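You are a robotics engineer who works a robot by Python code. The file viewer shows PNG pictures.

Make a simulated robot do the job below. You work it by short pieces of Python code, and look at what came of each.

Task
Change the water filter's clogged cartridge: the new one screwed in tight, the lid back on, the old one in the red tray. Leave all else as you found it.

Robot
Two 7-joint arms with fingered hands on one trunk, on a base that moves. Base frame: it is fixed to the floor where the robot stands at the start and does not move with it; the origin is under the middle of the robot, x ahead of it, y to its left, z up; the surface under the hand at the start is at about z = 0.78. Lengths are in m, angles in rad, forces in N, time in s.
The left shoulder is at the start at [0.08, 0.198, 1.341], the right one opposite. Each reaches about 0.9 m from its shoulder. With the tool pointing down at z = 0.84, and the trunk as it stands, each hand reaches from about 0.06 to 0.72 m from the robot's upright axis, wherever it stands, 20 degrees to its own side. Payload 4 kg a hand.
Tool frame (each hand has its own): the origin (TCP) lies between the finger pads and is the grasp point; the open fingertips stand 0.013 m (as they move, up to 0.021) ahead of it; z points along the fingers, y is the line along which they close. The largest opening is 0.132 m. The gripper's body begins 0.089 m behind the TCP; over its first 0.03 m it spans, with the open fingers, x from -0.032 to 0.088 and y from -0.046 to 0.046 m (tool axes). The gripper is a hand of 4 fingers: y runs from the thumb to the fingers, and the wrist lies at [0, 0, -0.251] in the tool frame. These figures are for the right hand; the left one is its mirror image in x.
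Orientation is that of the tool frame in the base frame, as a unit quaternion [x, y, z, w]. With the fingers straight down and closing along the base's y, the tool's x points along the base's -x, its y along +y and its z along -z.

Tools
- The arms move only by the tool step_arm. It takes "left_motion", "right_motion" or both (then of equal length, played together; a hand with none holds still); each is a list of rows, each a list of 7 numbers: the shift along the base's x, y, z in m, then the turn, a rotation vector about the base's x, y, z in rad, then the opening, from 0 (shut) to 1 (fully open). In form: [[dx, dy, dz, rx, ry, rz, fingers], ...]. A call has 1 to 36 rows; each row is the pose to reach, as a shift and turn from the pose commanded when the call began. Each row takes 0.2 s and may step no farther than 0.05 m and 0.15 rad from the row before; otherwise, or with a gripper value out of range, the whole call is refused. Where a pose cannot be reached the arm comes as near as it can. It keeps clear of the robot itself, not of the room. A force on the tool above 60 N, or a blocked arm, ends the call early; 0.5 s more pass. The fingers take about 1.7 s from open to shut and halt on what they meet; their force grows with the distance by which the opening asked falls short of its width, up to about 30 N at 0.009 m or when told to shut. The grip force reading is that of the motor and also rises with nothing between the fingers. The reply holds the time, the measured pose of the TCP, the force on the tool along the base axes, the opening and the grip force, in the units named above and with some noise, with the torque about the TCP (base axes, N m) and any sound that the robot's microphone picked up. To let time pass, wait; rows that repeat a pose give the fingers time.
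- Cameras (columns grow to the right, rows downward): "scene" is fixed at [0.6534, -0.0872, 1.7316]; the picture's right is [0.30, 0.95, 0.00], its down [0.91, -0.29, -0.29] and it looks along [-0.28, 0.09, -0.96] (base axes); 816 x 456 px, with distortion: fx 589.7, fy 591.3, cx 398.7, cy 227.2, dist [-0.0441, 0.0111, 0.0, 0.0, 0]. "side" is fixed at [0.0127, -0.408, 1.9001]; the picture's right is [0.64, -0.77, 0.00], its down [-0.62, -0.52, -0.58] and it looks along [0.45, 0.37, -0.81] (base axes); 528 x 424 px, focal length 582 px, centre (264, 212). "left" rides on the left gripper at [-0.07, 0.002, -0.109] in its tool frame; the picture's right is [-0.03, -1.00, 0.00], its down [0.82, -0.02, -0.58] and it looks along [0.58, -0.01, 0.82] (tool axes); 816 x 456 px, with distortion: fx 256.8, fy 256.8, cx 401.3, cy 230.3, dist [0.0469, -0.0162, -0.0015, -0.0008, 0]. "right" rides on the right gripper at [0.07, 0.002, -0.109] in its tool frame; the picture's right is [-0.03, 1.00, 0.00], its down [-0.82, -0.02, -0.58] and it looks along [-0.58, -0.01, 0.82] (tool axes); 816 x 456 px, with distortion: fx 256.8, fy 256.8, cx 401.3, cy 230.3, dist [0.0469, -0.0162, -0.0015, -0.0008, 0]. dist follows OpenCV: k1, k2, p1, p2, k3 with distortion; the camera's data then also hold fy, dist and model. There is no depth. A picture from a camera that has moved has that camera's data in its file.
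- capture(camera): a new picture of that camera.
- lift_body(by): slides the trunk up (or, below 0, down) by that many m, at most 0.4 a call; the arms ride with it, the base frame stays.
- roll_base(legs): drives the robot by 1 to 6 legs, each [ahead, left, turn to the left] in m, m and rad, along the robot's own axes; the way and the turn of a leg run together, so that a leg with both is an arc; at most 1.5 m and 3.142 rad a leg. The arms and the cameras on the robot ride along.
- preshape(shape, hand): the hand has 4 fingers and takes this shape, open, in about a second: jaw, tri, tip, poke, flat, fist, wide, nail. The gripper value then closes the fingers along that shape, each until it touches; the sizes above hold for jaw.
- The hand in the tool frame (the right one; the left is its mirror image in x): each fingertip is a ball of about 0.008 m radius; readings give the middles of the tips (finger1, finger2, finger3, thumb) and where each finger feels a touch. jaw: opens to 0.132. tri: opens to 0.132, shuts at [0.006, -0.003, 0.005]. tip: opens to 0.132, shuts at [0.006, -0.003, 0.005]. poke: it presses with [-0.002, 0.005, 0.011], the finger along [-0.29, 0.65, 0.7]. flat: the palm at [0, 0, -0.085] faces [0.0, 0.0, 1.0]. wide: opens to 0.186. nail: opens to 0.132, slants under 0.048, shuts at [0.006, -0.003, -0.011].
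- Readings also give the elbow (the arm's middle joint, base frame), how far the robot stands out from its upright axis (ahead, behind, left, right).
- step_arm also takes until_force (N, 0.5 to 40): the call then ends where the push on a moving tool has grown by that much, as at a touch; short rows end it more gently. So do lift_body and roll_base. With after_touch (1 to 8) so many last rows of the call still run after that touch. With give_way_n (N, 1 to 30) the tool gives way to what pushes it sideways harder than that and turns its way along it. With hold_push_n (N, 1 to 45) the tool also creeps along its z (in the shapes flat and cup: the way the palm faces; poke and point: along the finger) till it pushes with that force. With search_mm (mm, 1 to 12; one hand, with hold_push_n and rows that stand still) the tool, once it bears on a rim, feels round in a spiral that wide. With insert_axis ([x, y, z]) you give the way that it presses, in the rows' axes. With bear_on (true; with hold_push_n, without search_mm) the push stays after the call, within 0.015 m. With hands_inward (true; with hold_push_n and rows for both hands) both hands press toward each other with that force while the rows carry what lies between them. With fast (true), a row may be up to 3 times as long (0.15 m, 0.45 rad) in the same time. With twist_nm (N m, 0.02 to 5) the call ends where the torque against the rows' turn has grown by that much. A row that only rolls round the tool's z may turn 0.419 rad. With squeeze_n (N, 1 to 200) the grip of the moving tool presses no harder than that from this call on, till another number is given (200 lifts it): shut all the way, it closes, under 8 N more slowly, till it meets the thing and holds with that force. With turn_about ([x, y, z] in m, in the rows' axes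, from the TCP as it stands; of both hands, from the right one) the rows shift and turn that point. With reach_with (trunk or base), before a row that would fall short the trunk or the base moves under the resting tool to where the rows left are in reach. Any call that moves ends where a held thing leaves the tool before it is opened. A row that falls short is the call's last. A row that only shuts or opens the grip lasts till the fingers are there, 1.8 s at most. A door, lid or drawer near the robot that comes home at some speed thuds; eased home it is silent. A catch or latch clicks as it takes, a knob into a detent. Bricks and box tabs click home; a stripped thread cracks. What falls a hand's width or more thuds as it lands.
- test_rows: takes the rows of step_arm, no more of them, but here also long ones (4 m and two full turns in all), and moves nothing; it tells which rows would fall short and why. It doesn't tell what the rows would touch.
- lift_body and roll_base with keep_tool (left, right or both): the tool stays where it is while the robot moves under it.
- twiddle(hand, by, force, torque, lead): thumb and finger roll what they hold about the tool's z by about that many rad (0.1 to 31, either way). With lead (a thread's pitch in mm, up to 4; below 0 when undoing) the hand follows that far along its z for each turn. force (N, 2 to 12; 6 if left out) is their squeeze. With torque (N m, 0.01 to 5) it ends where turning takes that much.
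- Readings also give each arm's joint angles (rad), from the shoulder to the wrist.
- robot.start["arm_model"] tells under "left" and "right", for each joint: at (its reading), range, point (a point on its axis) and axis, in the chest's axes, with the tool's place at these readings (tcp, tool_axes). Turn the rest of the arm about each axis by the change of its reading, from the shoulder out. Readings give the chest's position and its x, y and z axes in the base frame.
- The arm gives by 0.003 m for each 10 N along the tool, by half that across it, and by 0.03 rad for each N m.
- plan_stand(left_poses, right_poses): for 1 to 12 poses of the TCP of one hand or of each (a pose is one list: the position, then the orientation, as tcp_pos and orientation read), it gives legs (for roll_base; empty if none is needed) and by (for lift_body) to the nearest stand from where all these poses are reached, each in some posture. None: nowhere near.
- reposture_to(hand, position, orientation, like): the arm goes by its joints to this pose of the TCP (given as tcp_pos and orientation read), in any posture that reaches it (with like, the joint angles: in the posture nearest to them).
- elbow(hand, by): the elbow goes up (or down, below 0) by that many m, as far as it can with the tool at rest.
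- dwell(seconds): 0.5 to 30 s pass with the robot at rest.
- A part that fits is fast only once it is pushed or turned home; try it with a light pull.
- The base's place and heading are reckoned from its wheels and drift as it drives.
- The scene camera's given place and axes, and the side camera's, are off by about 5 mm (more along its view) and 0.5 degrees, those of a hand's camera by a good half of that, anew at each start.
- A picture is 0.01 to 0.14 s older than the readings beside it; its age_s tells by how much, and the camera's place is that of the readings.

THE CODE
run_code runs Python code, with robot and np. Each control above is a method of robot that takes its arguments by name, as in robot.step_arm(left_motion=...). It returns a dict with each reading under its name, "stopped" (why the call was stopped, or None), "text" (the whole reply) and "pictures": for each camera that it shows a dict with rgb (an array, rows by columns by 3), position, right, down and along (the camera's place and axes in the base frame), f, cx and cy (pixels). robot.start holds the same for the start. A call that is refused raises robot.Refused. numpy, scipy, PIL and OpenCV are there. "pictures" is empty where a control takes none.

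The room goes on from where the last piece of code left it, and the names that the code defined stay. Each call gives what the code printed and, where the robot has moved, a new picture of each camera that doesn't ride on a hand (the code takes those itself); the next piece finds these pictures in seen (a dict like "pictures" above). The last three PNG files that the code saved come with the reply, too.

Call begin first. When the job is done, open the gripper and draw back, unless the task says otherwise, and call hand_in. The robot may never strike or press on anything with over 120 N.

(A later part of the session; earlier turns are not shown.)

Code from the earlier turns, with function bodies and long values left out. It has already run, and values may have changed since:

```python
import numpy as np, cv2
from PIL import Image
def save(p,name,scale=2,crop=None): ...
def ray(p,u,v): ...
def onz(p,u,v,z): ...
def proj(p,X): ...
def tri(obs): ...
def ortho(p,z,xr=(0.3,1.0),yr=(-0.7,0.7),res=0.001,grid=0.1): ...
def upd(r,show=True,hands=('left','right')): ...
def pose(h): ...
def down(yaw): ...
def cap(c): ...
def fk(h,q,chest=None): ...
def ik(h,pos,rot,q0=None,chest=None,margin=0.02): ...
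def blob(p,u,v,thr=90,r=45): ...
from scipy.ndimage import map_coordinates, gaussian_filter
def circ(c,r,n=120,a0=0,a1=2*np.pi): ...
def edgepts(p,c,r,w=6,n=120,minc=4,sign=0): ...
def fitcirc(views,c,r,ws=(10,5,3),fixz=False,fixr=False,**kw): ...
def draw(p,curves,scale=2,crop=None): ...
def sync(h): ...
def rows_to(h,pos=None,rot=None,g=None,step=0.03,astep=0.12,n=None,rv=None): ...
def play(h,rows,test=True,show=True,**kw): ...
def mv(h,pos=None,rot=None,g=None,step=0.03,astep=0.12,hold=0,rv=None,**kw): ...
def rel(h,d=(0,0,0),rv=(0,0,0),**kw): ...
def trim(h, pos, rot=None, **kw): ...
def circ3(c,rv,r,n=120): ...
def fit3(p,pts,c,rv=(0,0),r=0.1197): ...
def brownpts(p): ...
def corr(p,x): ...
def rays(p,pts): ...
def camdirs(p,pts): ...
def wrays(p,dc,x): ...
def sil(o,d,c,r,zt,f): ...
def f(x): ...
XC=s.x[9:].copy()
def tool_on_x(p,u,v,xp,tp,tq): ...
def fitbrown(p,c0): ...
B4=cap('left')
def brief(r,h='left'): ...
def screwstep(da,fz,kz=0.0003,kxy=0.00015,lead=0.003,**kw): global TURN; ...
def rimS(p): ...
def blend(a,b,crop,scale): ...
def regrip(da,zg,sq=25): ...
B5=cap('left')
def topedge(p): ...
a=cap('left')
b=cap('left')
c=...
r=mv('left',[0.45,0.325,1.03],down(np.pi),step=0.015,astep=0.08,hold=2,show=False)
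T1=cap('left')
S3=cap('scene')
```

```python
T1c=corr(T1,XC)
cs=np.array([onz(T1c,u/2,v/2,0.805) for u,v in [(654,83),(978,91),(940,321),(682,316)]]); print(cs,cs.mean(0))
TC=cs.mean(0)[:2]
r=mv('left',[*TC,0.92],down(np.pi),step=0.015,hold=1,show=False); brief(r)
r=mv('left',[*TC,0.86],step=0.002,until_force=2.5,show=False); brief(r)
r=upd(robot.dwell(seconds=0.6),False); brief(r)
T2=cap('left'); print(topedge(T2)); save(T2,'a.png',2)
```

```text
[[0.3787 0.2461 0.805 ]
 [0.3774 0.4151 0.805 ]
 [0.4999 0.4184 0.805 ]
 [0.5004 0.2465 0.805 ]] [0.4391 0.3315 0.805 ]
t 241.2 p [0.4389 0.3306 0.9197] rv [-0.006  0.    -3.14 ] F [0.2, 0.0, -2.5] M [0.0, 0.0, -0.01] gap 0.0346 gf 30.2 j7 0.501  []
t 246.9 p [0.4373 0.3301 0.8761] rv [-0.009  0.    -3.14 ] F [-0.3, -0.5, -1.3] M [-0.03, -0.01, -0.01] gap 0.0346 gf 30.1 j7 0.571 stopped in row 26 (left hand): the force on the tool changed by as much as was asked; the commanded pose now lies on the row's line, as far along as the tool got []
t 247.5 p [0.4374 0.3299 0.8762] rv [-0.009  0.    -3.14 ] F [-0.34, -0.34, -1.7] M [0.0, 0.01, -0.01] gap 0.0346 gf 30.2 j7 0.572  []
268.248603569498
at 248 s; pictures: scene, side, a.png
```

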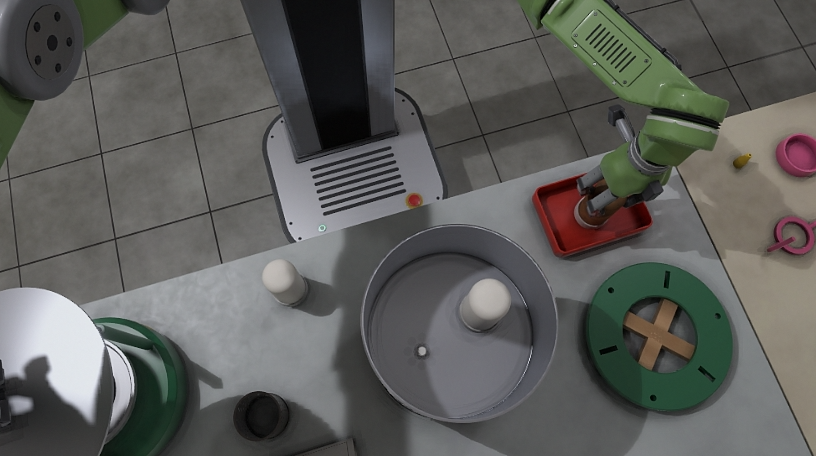

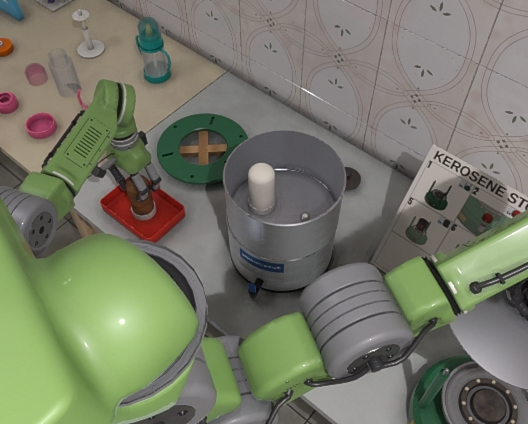

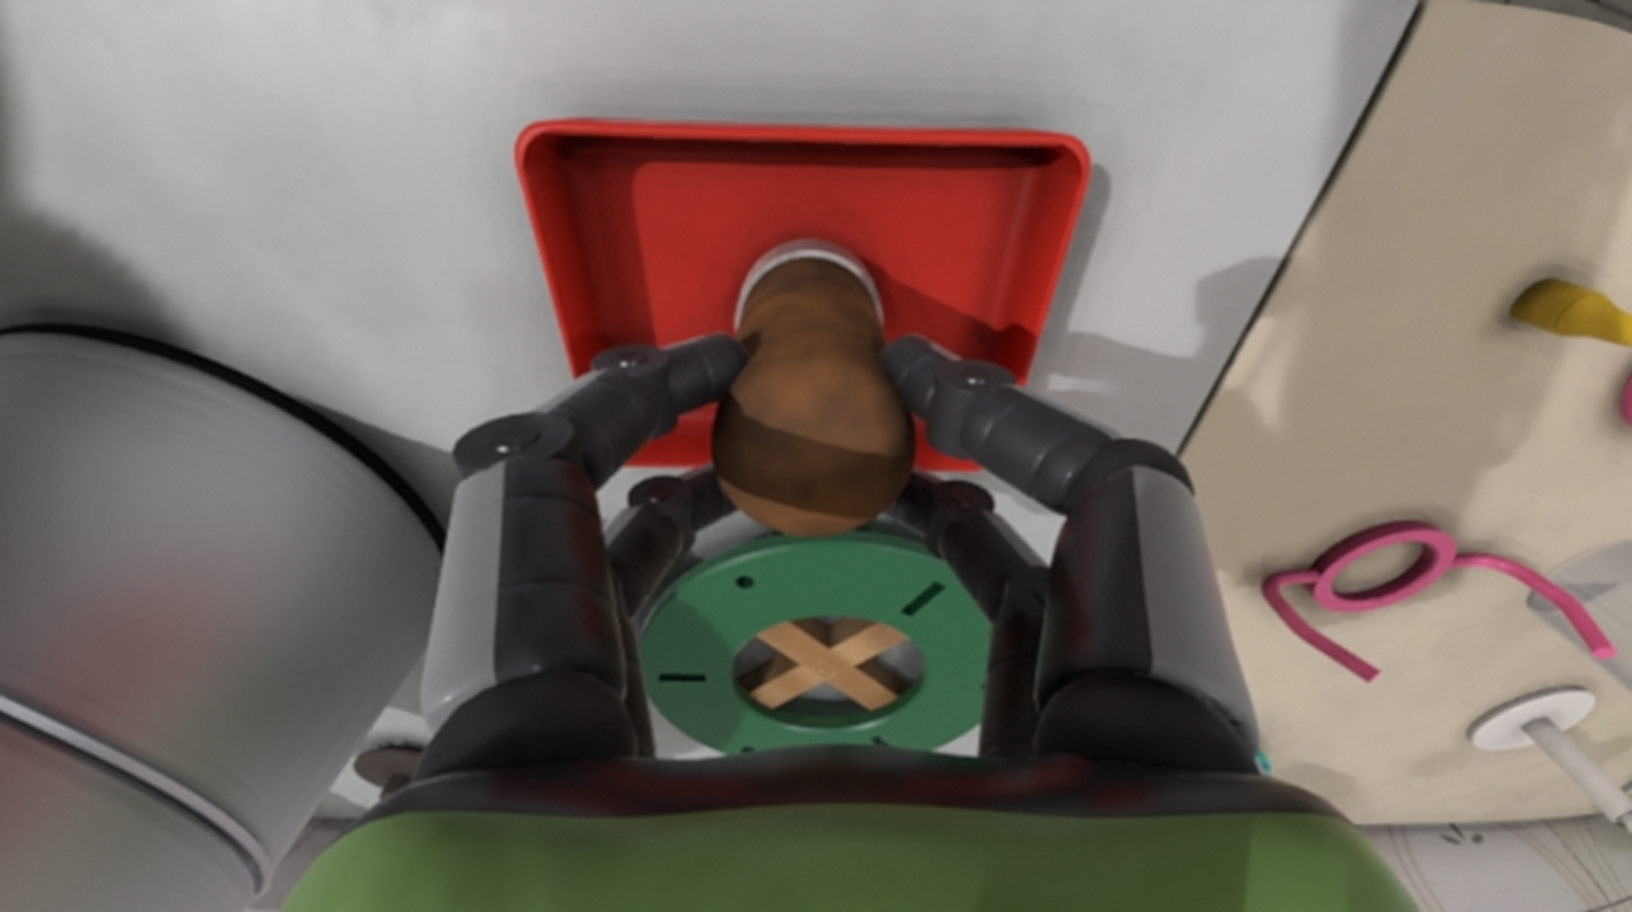

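```python
r=rel('left',[0,0,-0.0006],hold=2,show=False); brief(r)
r=mv('left',g=0.33,hold=2,show=False); brief(r)
r=mv('left',g=0.5,hold=2,show=False); brief(r)
r=rel('left',[0,0,0.07],step=0.01,hold=1,show=False); brief(r)
T3=cap('left'); save(T3,'a.png',2)
print(r['chest position'],r['right_tcp_pos'],r['right_joint angles'],r['right_elbow'],r['left_elbow'])
```

```text
t 248.6 p [0.4375 0.3297 0.8759] rv [-0.006  0.    -3.14 ] F [-1.09, 0.33, 0.41] M [0.03, -0.01, 0.01] gap 0.0348 gf 29.7 j7 0.574  []
t 250.0 p [0.4394 0.3307 0.8753] rv [-0.006  0.    -3.14 ] F [-0.65, 0.02, 1.16] M [0.01, 0.0, 0.01] gap 0.0424 gf 0.1 j7 0.576  []
t 251.2 p [0.4394 0.3307 0.8754] rv [-0.006  0.    -3.14 ] F [0.05, 0.01, -0.17] M [0.01, -0.04, -0.01] gap 0.0657 gf 0.0 j7 0.576  []
t 253.2 p [0.4381 0.3307 0.9448] rv [-0.003  0.    -3.14 ] F [0.1, -0.5, -0.6] M [0.0, -0.03, 0.01] gap 0.0657 gf 0.2 j7 0.447  []
[0.0032, -0.0015, 1.4029] [0.5289, -0.4504, 1.166] [0.515, 0.407, 1.44, 0.141, 2.056, 2.628, -0.031] [0.2693, -0.3059, 1.3288] [0.1485, 0.2236, 1.1782]
at 253 s; pictures: scene, side, a.png
```

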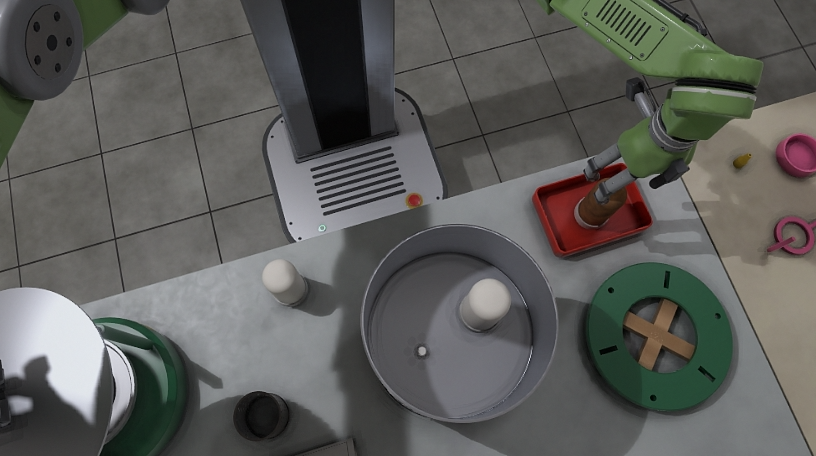

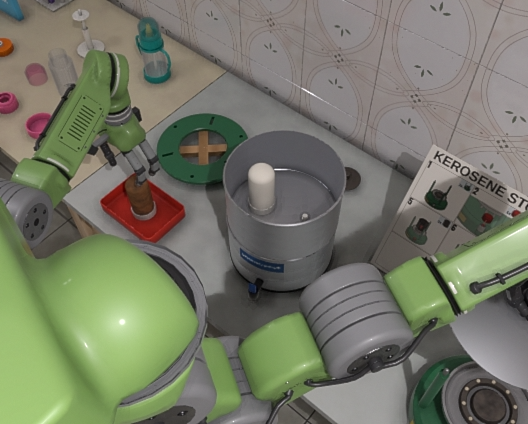

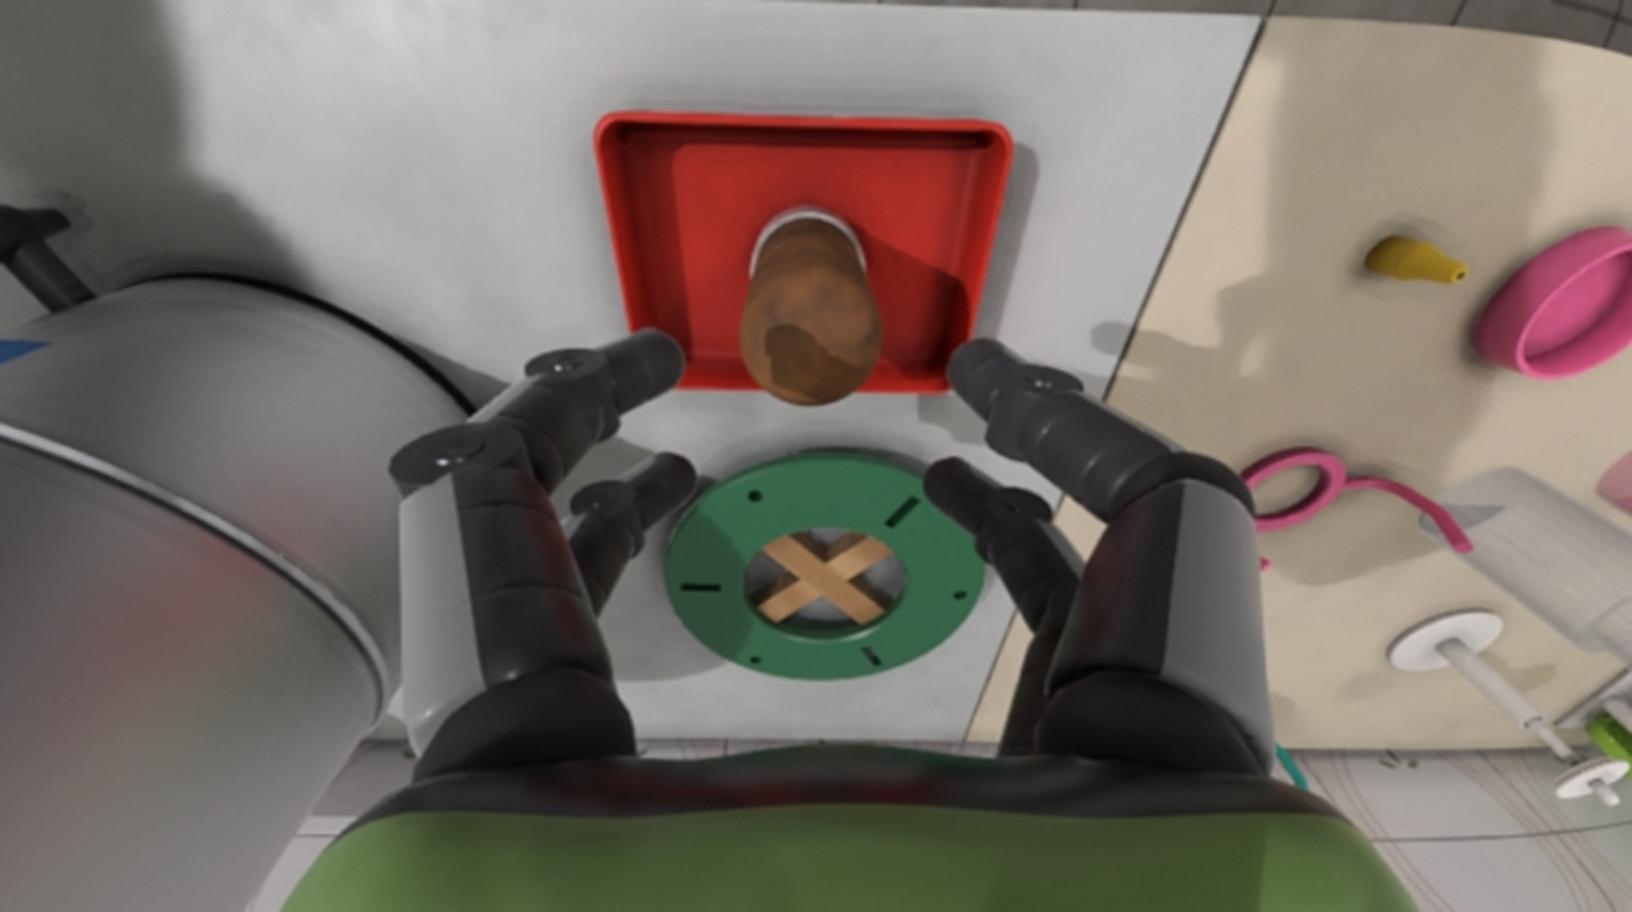

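```python
r=mv('right',[0.46,-0.55,1.17],step=0.015,show=False); brief(r,'right')
r=mv('right',[0.38,-0.625,1.17],step=0.015,show=False); brief(r,'right')
Rl=cap('right')
r=mv('left',[0.45,0.32,1.03],show=False)
r=mv('left',[0.58,0.25,1.13],show=False)
r=mv('left',[0.59,0.1,1.13],show=False)
r=mv('left',[0.5824,-0.0263,1.12],show=False)
r=mv('left',[0.5824,-0.0263,1.07],down(np.pi),g=0.4,hold=3,show=False); brief(r)
U1=cap('left'); PU1=pose('left')
r=mv('left',rv=[0,0,-np.pi/2],astep=0.25,hold=3,show=False); brief(r)
U2=cap('left')
r=mv('left',rv=[0,0,-np.pi/2],astep=0.25,hold=3,show=False); brief(r)
U3=cap('left')
ims=[]
for U in (U1,U2,U3):
    ims.append(draw(corr(U,XC),[circ([0.5824,-0.0263,0.93],0.012,12)],6,(370,90,450,170)))
Image.fromarray(np.hstack(ims)).save('a.png'); save(U1,'b.png',2); save(Rl,'c.png',1); print(rimS(S3))
```

```text
t 256.0 p [ 0.4601 -0.5484  1.1692] rv [ 0.    -0.002  0.002] F [0.2, 0.2, -1.6] M [0.01, -0.04, -0.01] gap 0.0087 gf 25.0 j7 -0.239  []
t 258.0 p [ 0.3794 -0.6253  1.1697] rv [ 0.004 -0.004  0.002] F [0.4, 0.4, -3.1] M [-0.02, 0.02, 0.01] gap 0.0087 gf 24.7 j7 -0.424  []
t 265.9 p [ 0.5835 -0.0263  1.0675] rv [ 0.003  0.    -3.142] F [-0.05, 0.05, 0.06] M [-0.02, 0.0, 0.0] gap 0.0513 gf 0.0 j7 1.03  []
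t 268.0 p [ 0.5832 -0.026   1.0696] rv [-0.002 -0.002  1.571] F [0.0, -0.03, 0.08] M [-0.01, -0.01, 0.01] gap 0.0513 gf 0.0 j7 -0.412  []
t 270.1 p [ 0.5828 -0.0257  1.0704] rv [-0.002  0.002 -0.002] F [-0.52, 0.35, -0.2] M [0.0, -0.02, 0.0] gap 0.0513 gf 0.1 j7 -1.95  []
[0.5785 0.0114]
at 270 s; pictures: scene, side, a.png, b.png, c.png
```

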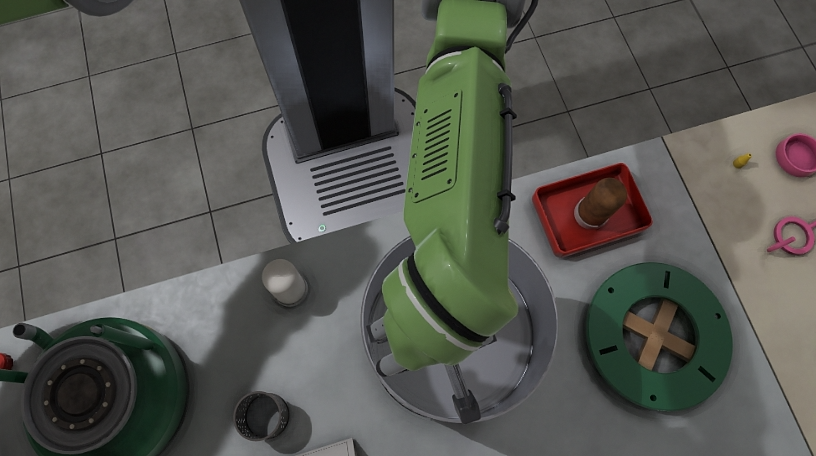

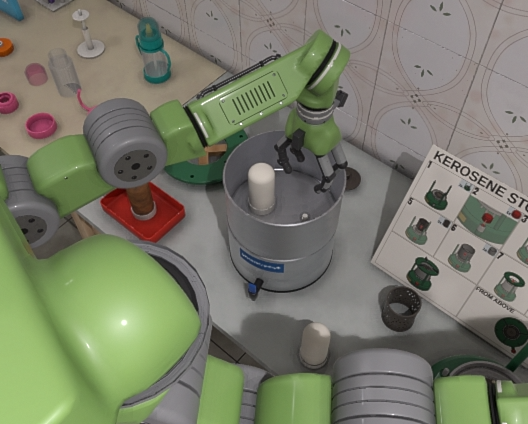

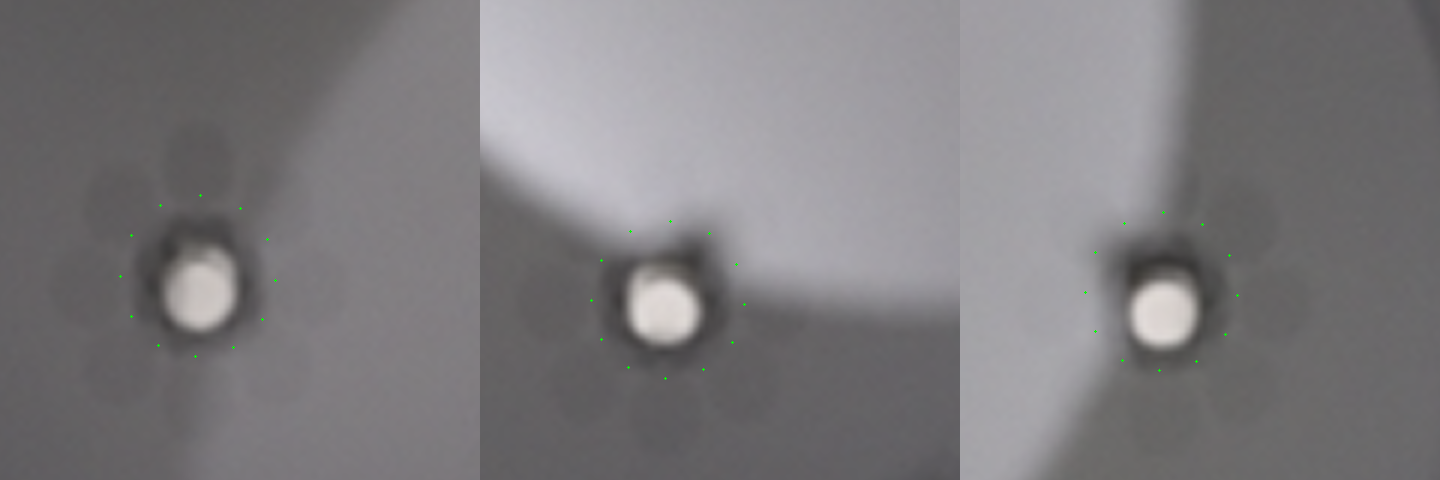

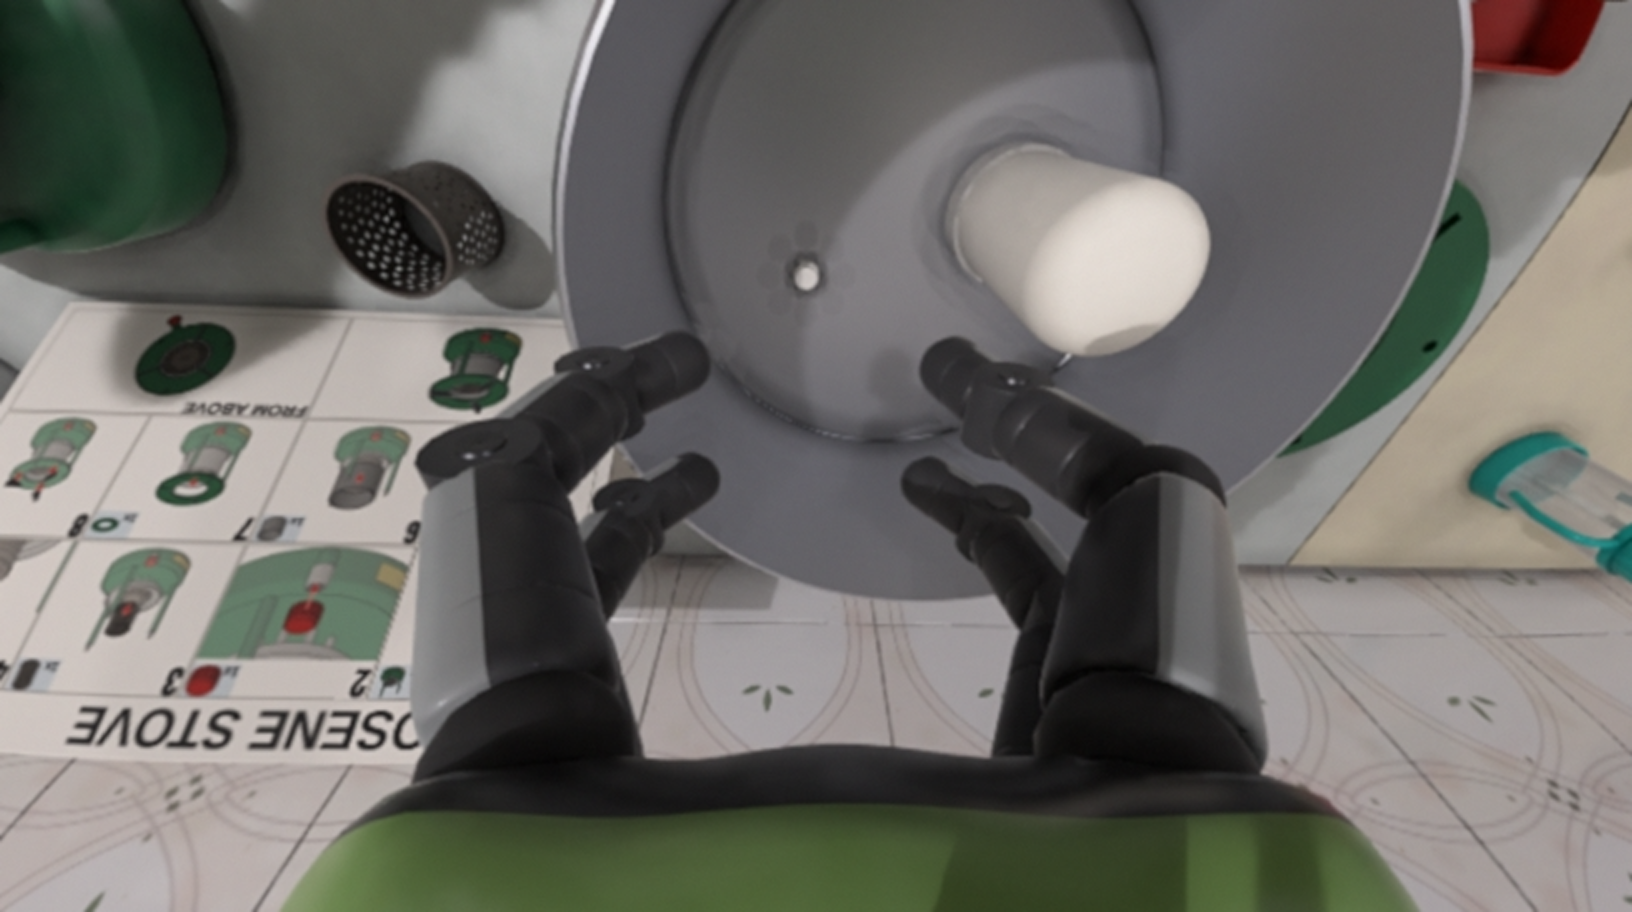

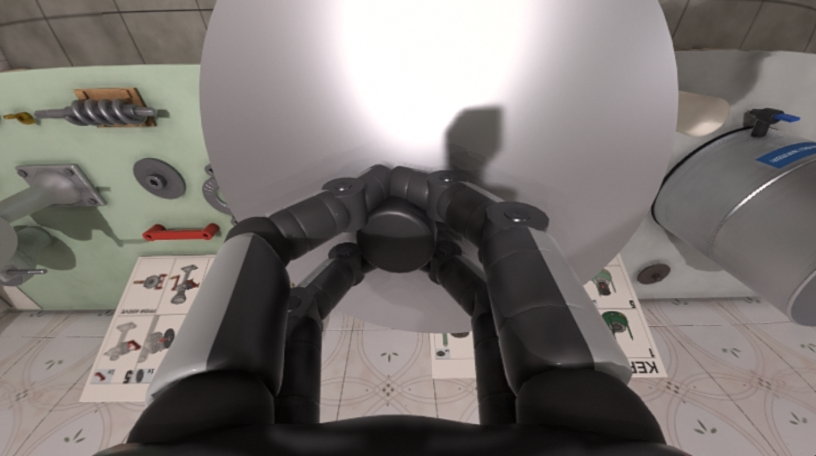

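```python
print('stud',tri([(corr(U1,XC),402.7,138.9),(corr(U2,XC),400.2,141.6),(corr(U3,XC),403.6,142.1)]))
NC=np.array([0.413,-0.187])
r=mv('left',[0.5824,-0.0263,1.12],show=False)
r=mv('left',[0.43,-0.18,1.12],show=False); brief(r)
r=mv('left',[*NC,0.9448],down(0),g=0.5,step=0.02,hold=3,show=False); brief(r)
N1=cap('left')
r=mv('left',rv=[0,0,np.pi/2],astep=0.2,hold=3,show=False); brief(r)
N2=cap('left')
r=mv('left',rv=[0,0,np.pi/2],astep=0.2,hold=3,show=False); brief(r)
N3=cap('left')
ims=[draw(corr(U,XC),[circ([*NC,0.883],0.0245,30),circ([*NC,0.781],0.027,30)],3,(320,60,490,240)) for U in (N1,N2,N3)]
Image.fromarray(np.hstack(ims)).save('a.png'); save(N3,'b.png',2)
```

```text
stud (array([ 0.582 , -0.0261,  0.9389]), [0.0006, 0.0008, 0.0006])
t 273.2 p [ 0.4312 -0.1798  1.1207] rv [ 0.     0.004 -0.002] F [-0.5, -0.5, 0.3] M [0.01, 0.07, 0.0] gap 0.0513 gf 0.0 j7 -1.716  []
t 275.9 p [ 0.4152 -0.1868  0.943 ] rv [ 0.     0.006 -0.002] F [0.31, -0.21, 0.12] M [-0.04, 0.0, -0.01] gap 0.066 gf 0.1 j7 -1.396  []
t 278.1 p [ 0.4133 -0.1854  0.9455] rv [-0.002  0.002  1.568] F [0.04, -0.09, -0.39] M [-0.01, 0.0, 0.01] gap 0.066 gf 0.0 j7 0.103  []
t 280.4 p [ 0.4131 -0.186   0.9447] rv [ 0.003 -0.009  3.138] F [0.16, 0.11, 0.2] M [-0.06, 0.03, 0.03] gap 0.066 gf 0.1 j7 1.607  []
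at 280 s; pictures: scene, side, a.png, b.png
```

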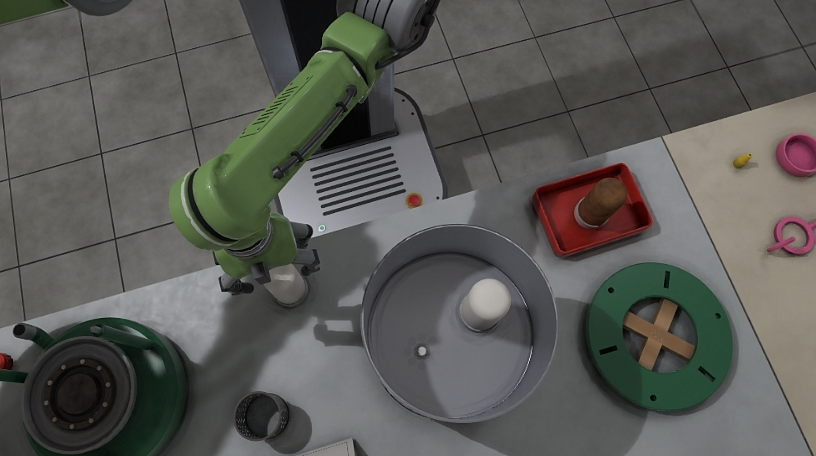

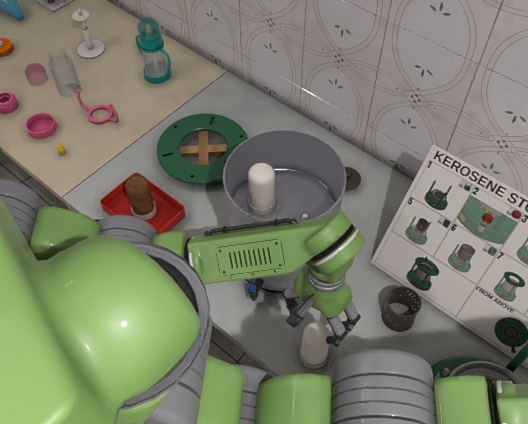

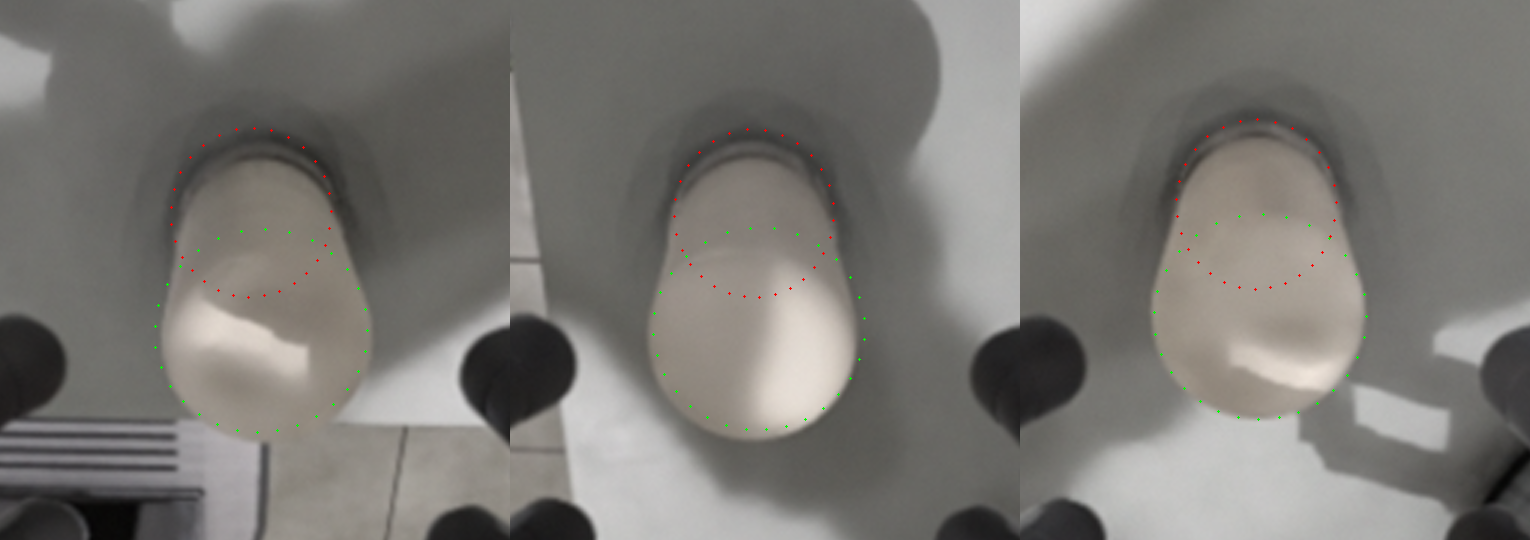

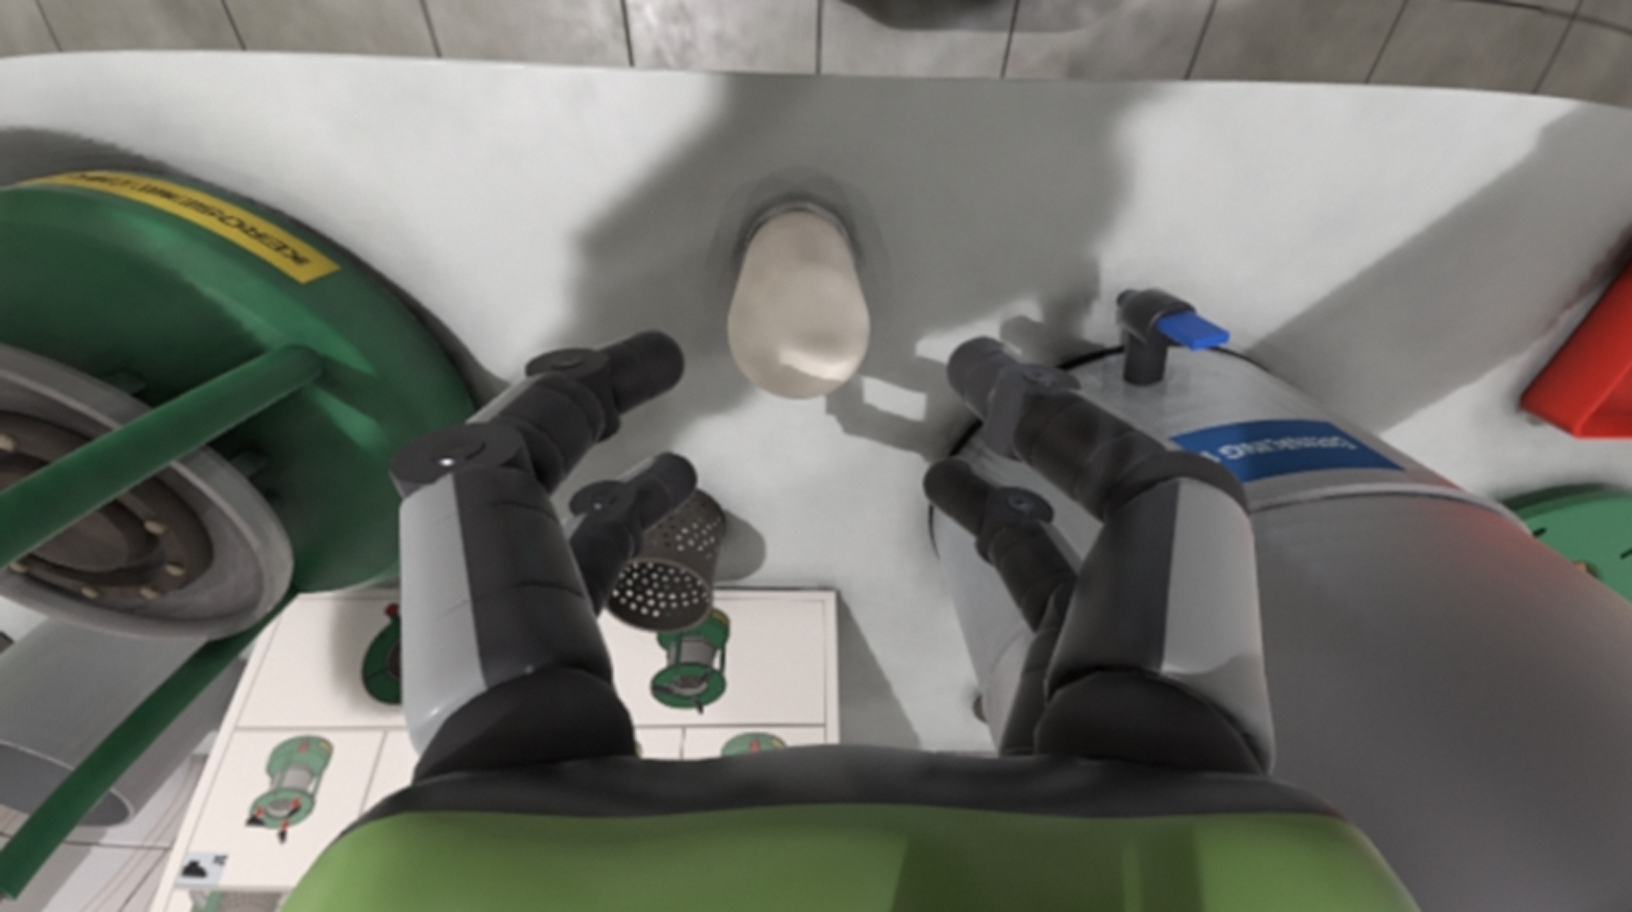

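```python
r=mv('left',[0.412,-0.189,0.90],down(np.pi),step=0.01,hold=1,show=False); brief(r)
r=mv('left',[0.412,-0.189,0.8675],step=0.005,until_force=3,hold=3,show=False); brief(r)
N4=cap('left')
def side_by(ps,crop=(330,100,490,300),s=3,lines=True):
    x0,y0,x1,y1=crop; out=[]
    for p in ps:
        im=cv2.resize(np.ascontiguousarray(p['rgb'][y0:y1,x0:x1]),None,fx=s,fy=s,interpolation=cv2.INTER_CUBIC)
        if lines:
            for u in (355.5,460.5): cv2.line(im,(int((u-x0+.5)*s),0),(int((u-x0+.5)*s),im.shape[0]),(0,255,0),1)
            for v in (274,): cv2.line(im,(0,int((v-y0+.5)*s)),(im.shape[1],int((v-y0+.5)*s)),(0,255,0),1)
        out.append(im)
    return np.hstack(out)
Image.fromarray(side_by([B4,N4],s=4)).save('a.png')
```

```text
t 281.8 p [ 0.4122 -0.1885  0.8976] rv [-0.    -0.009  3.136] F [0.8, 0.6, 0.3] M [-0.04, 0.01, -0.02] gap 0.066 gf 0.0 j7 1.719  []
t 284.0 p [ 0.4129 -0.1876  0.8671] rv [-0.    -0.009  3.136] F [-0.05, 0.13, 0.03] M [-0.01, -0.01, -0.01] gap 0.066 gf 0.1 j7 1.789  []
at 284 s; pictures: scene, side, a.png
```

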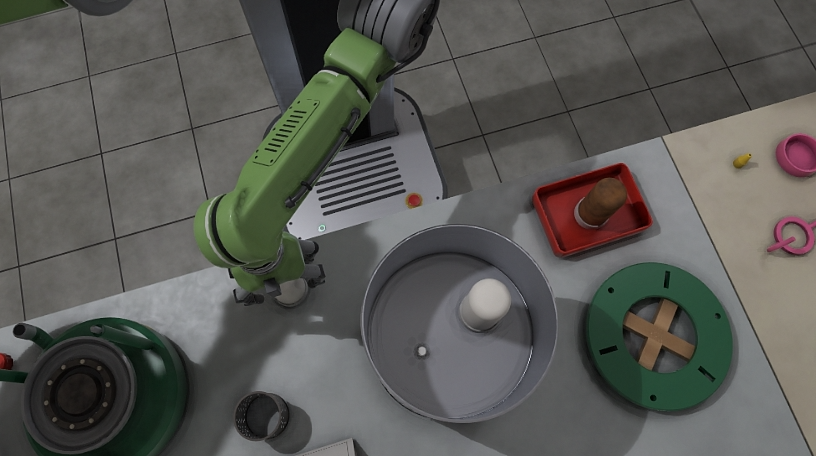

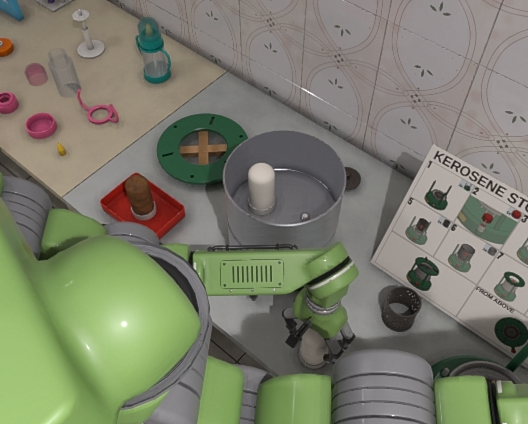

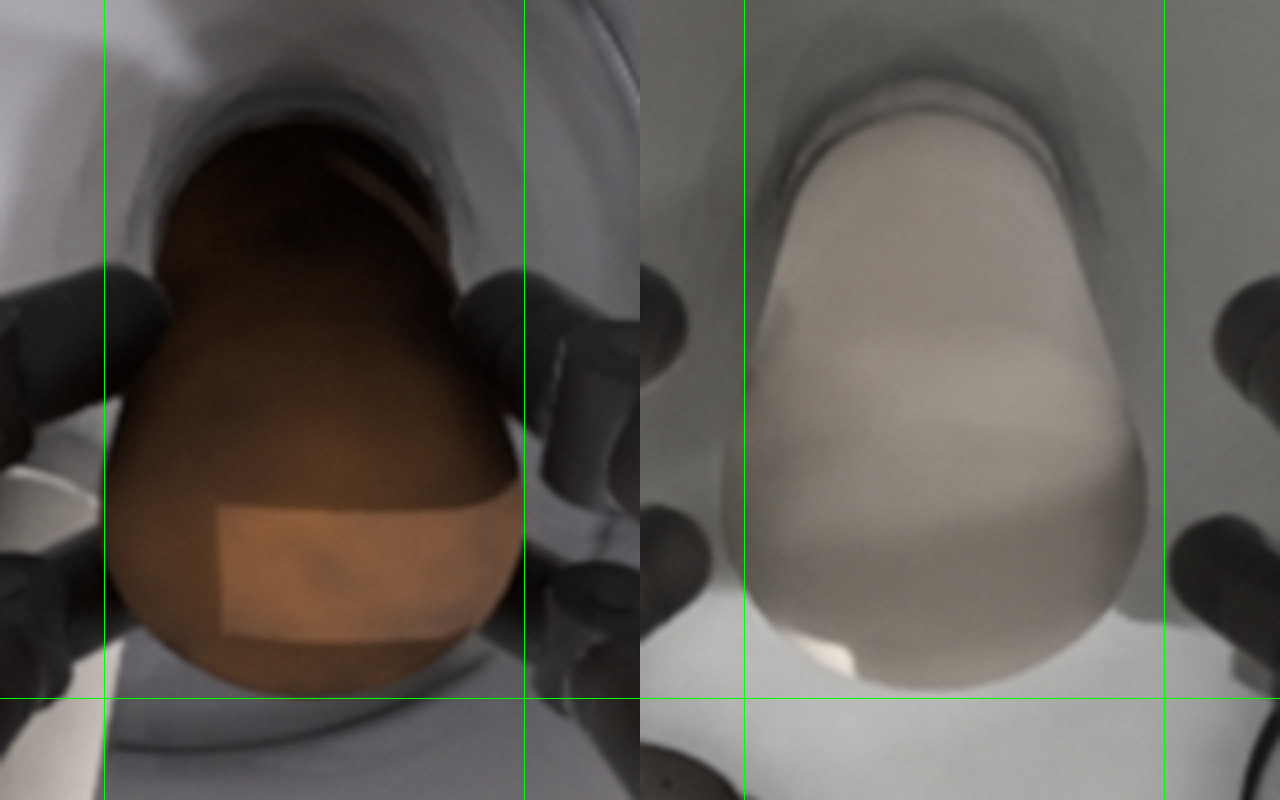

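```python
r=rel('left',[-0.0016,-0.0021,0],hold=2,show=False); brief(r)
r=mv('left',g=0.36,hold=2,show=False)
N5=cap('left')
r=mv('left',g=0.0,hold=3,squeeze_n=7,show=False); brief(r); print(r.get('left_touch'))
r=mv('left',g=0.0,hold=3,squeeze_n=30,show=False); brief(r); print(r.get('left_touch'),r['left_fingertips'])
N6=cap('left')
r=rel('left',[0,0,0.015],step=0.003,hold=3,show=False); brief(r); print(r.get('left_touch'))
N7=cap('left')
Image.fromarray(side_by([N5,N6,N7])).save('a.png')
```

```text
t 284.7 p [ 0.4117 -0.1897  0.8679] rv [-0.    -0.009  3.136] F [0.18, 0.14, -0.26] M [0.04, -0.02, -0.03] gap 0.066 gf 0.0 j7 1.794  []
t 288.0 p [ 0.4121 -0.191   0.8668] rv [-0.    -0.013  3.138] F [0.35, 0.28, 0.1] M [0.02, -0.02, -0.02] gap 0.0336 gf 7.5 j7 1.796  []
[[-0.015, 0.0211, 0.0051], [0.0151, 0.02, 0.0051], [0.0149, -0.0196, 0.0044], [-0.0155, -0.0204, 0.0045]]
t 289.7 p [ 0.4124 -0.1911  0.8664] rv [-0.    -0.013  3.138] F [0.13, -0.02, -0.27] M [-0.01, 0.04, 0.02] gap 0.0326 gf 30.2 j7 1.796  []
[[-0.0155, 0.0212, 0.0056], [0.0162, 0.0206, 0.0052], [0.0161, -0.0192, 0.0047], [-0.0171, -0.0194, 0.005]] [[-0.0176, 0.0257, 0.0048], [0.0176, 0.023, 0.0048], [0.0175, -0.0229, 0.003], [-0.0199, -0.0234, 0.0052]]
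t 292.0 p [ 0.4108 -0.1902  0.8839] rv [-0.    -0.009  3.136] F [-0.29, 0.13, -2.62] M [-0.01, 0.02, -0.04] gap 0.0327 gf 29.8 j7 1.761  []
[[-0.0159, 0.0215, 0.0044], [0.0154, 0.0204, 0.0049], [0.0161, -0.019, 0.0036], [-0.0163, -0.0188, 0.0048]]
at 292 s; pictures: scene, side, a.png
```

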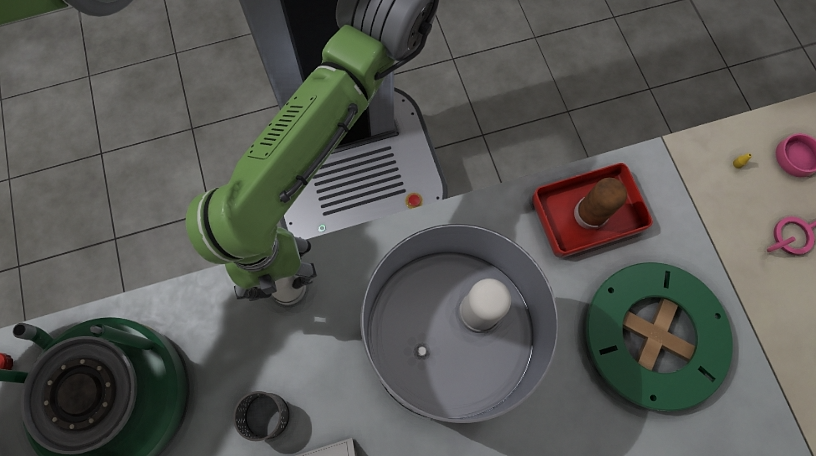

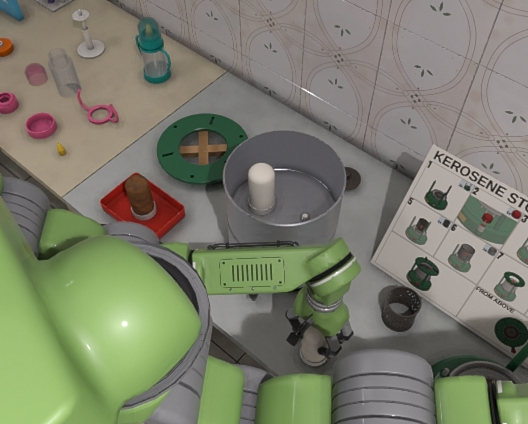

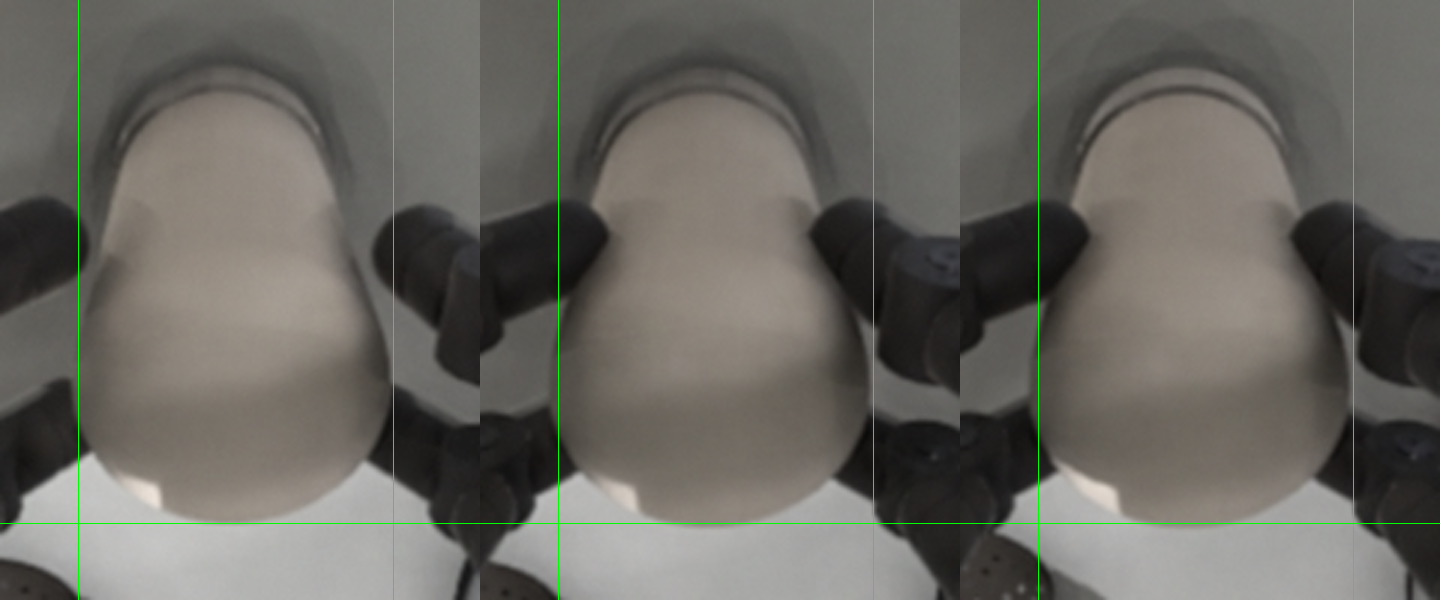

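```python
STUD=np.array([0.5822,-0.0262])
r=mv('left',[0.415,-0.19,1.0],step=0.012,show=False); brief(r)
r=mv('left',[0.43,-0.19,1.17],step=0.015,show=False); brief(r)
r=mv('left',[0.51,-0.115,1.17],step=0.015,show=False); brief(r)
r=mv('left',[*STUD,1.17],step=0.015,show=False); brief(r)
r=mv('left',[*STUD,1.09],down(4.3),step=0.008,astep=0.12,hold=3,show=False); brief(r)
N8=cap('left'); print(rimS(cap('scene')))
Image.fromarray(side_by([N7,N8])).save('a.png'); save(N8,'b.png',2); save(cap('side'),'c.png',5,(220,60,380,270))
```

```text
t 294.6 p [ 0.4166 -0.1898  1.0008] rv [-0.003  0.009 -3.14 ] F [0.1, -0.2, -2.6] M [0.01, 0.0, 0.02] gap 0.0327 gf 30.0 j7 1.473  []
t 298.3 p [ 0.431  -0.1898  1.1693] rv [-0.003  0.009 -3.14 ] F [0.6, 0.2, -1.3] M [0.02, 0.03, 0.01] gap 0.0326 gf 30.5 j7 1.243  []
t 301.1 p [ 0.5108 -0.1157  1.1695] rv [ 0.009  0.    -3.14 ] F [1.0, 0.1, -1.9] M [0.0, -0.04, -0.03] gap 0.0327 gf 29.4 j7 1.114  []
t 303.2 p [ 0.585  -0.0257  1.1699] rv [ 0.006  0.    -3.14 ] F [-0.4, 0.2, -3.0] M [0.0, 0.04, -0.02] gap 0.0327 gf 30.0 j7 0.977  []
t 306.3 p [ 0.5849 -0.025   1.0884] rv [ 0.002  0.009 -1.987] F [-0.23, -0.07, -2.73] M [0.01, -0.03, 0.02] gap 0.0327 gf 30.1 j7 2.14  []
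[0.5787 0.0115]
at 306 s; pictures: scene, side, a.png, b.png, c.png
```

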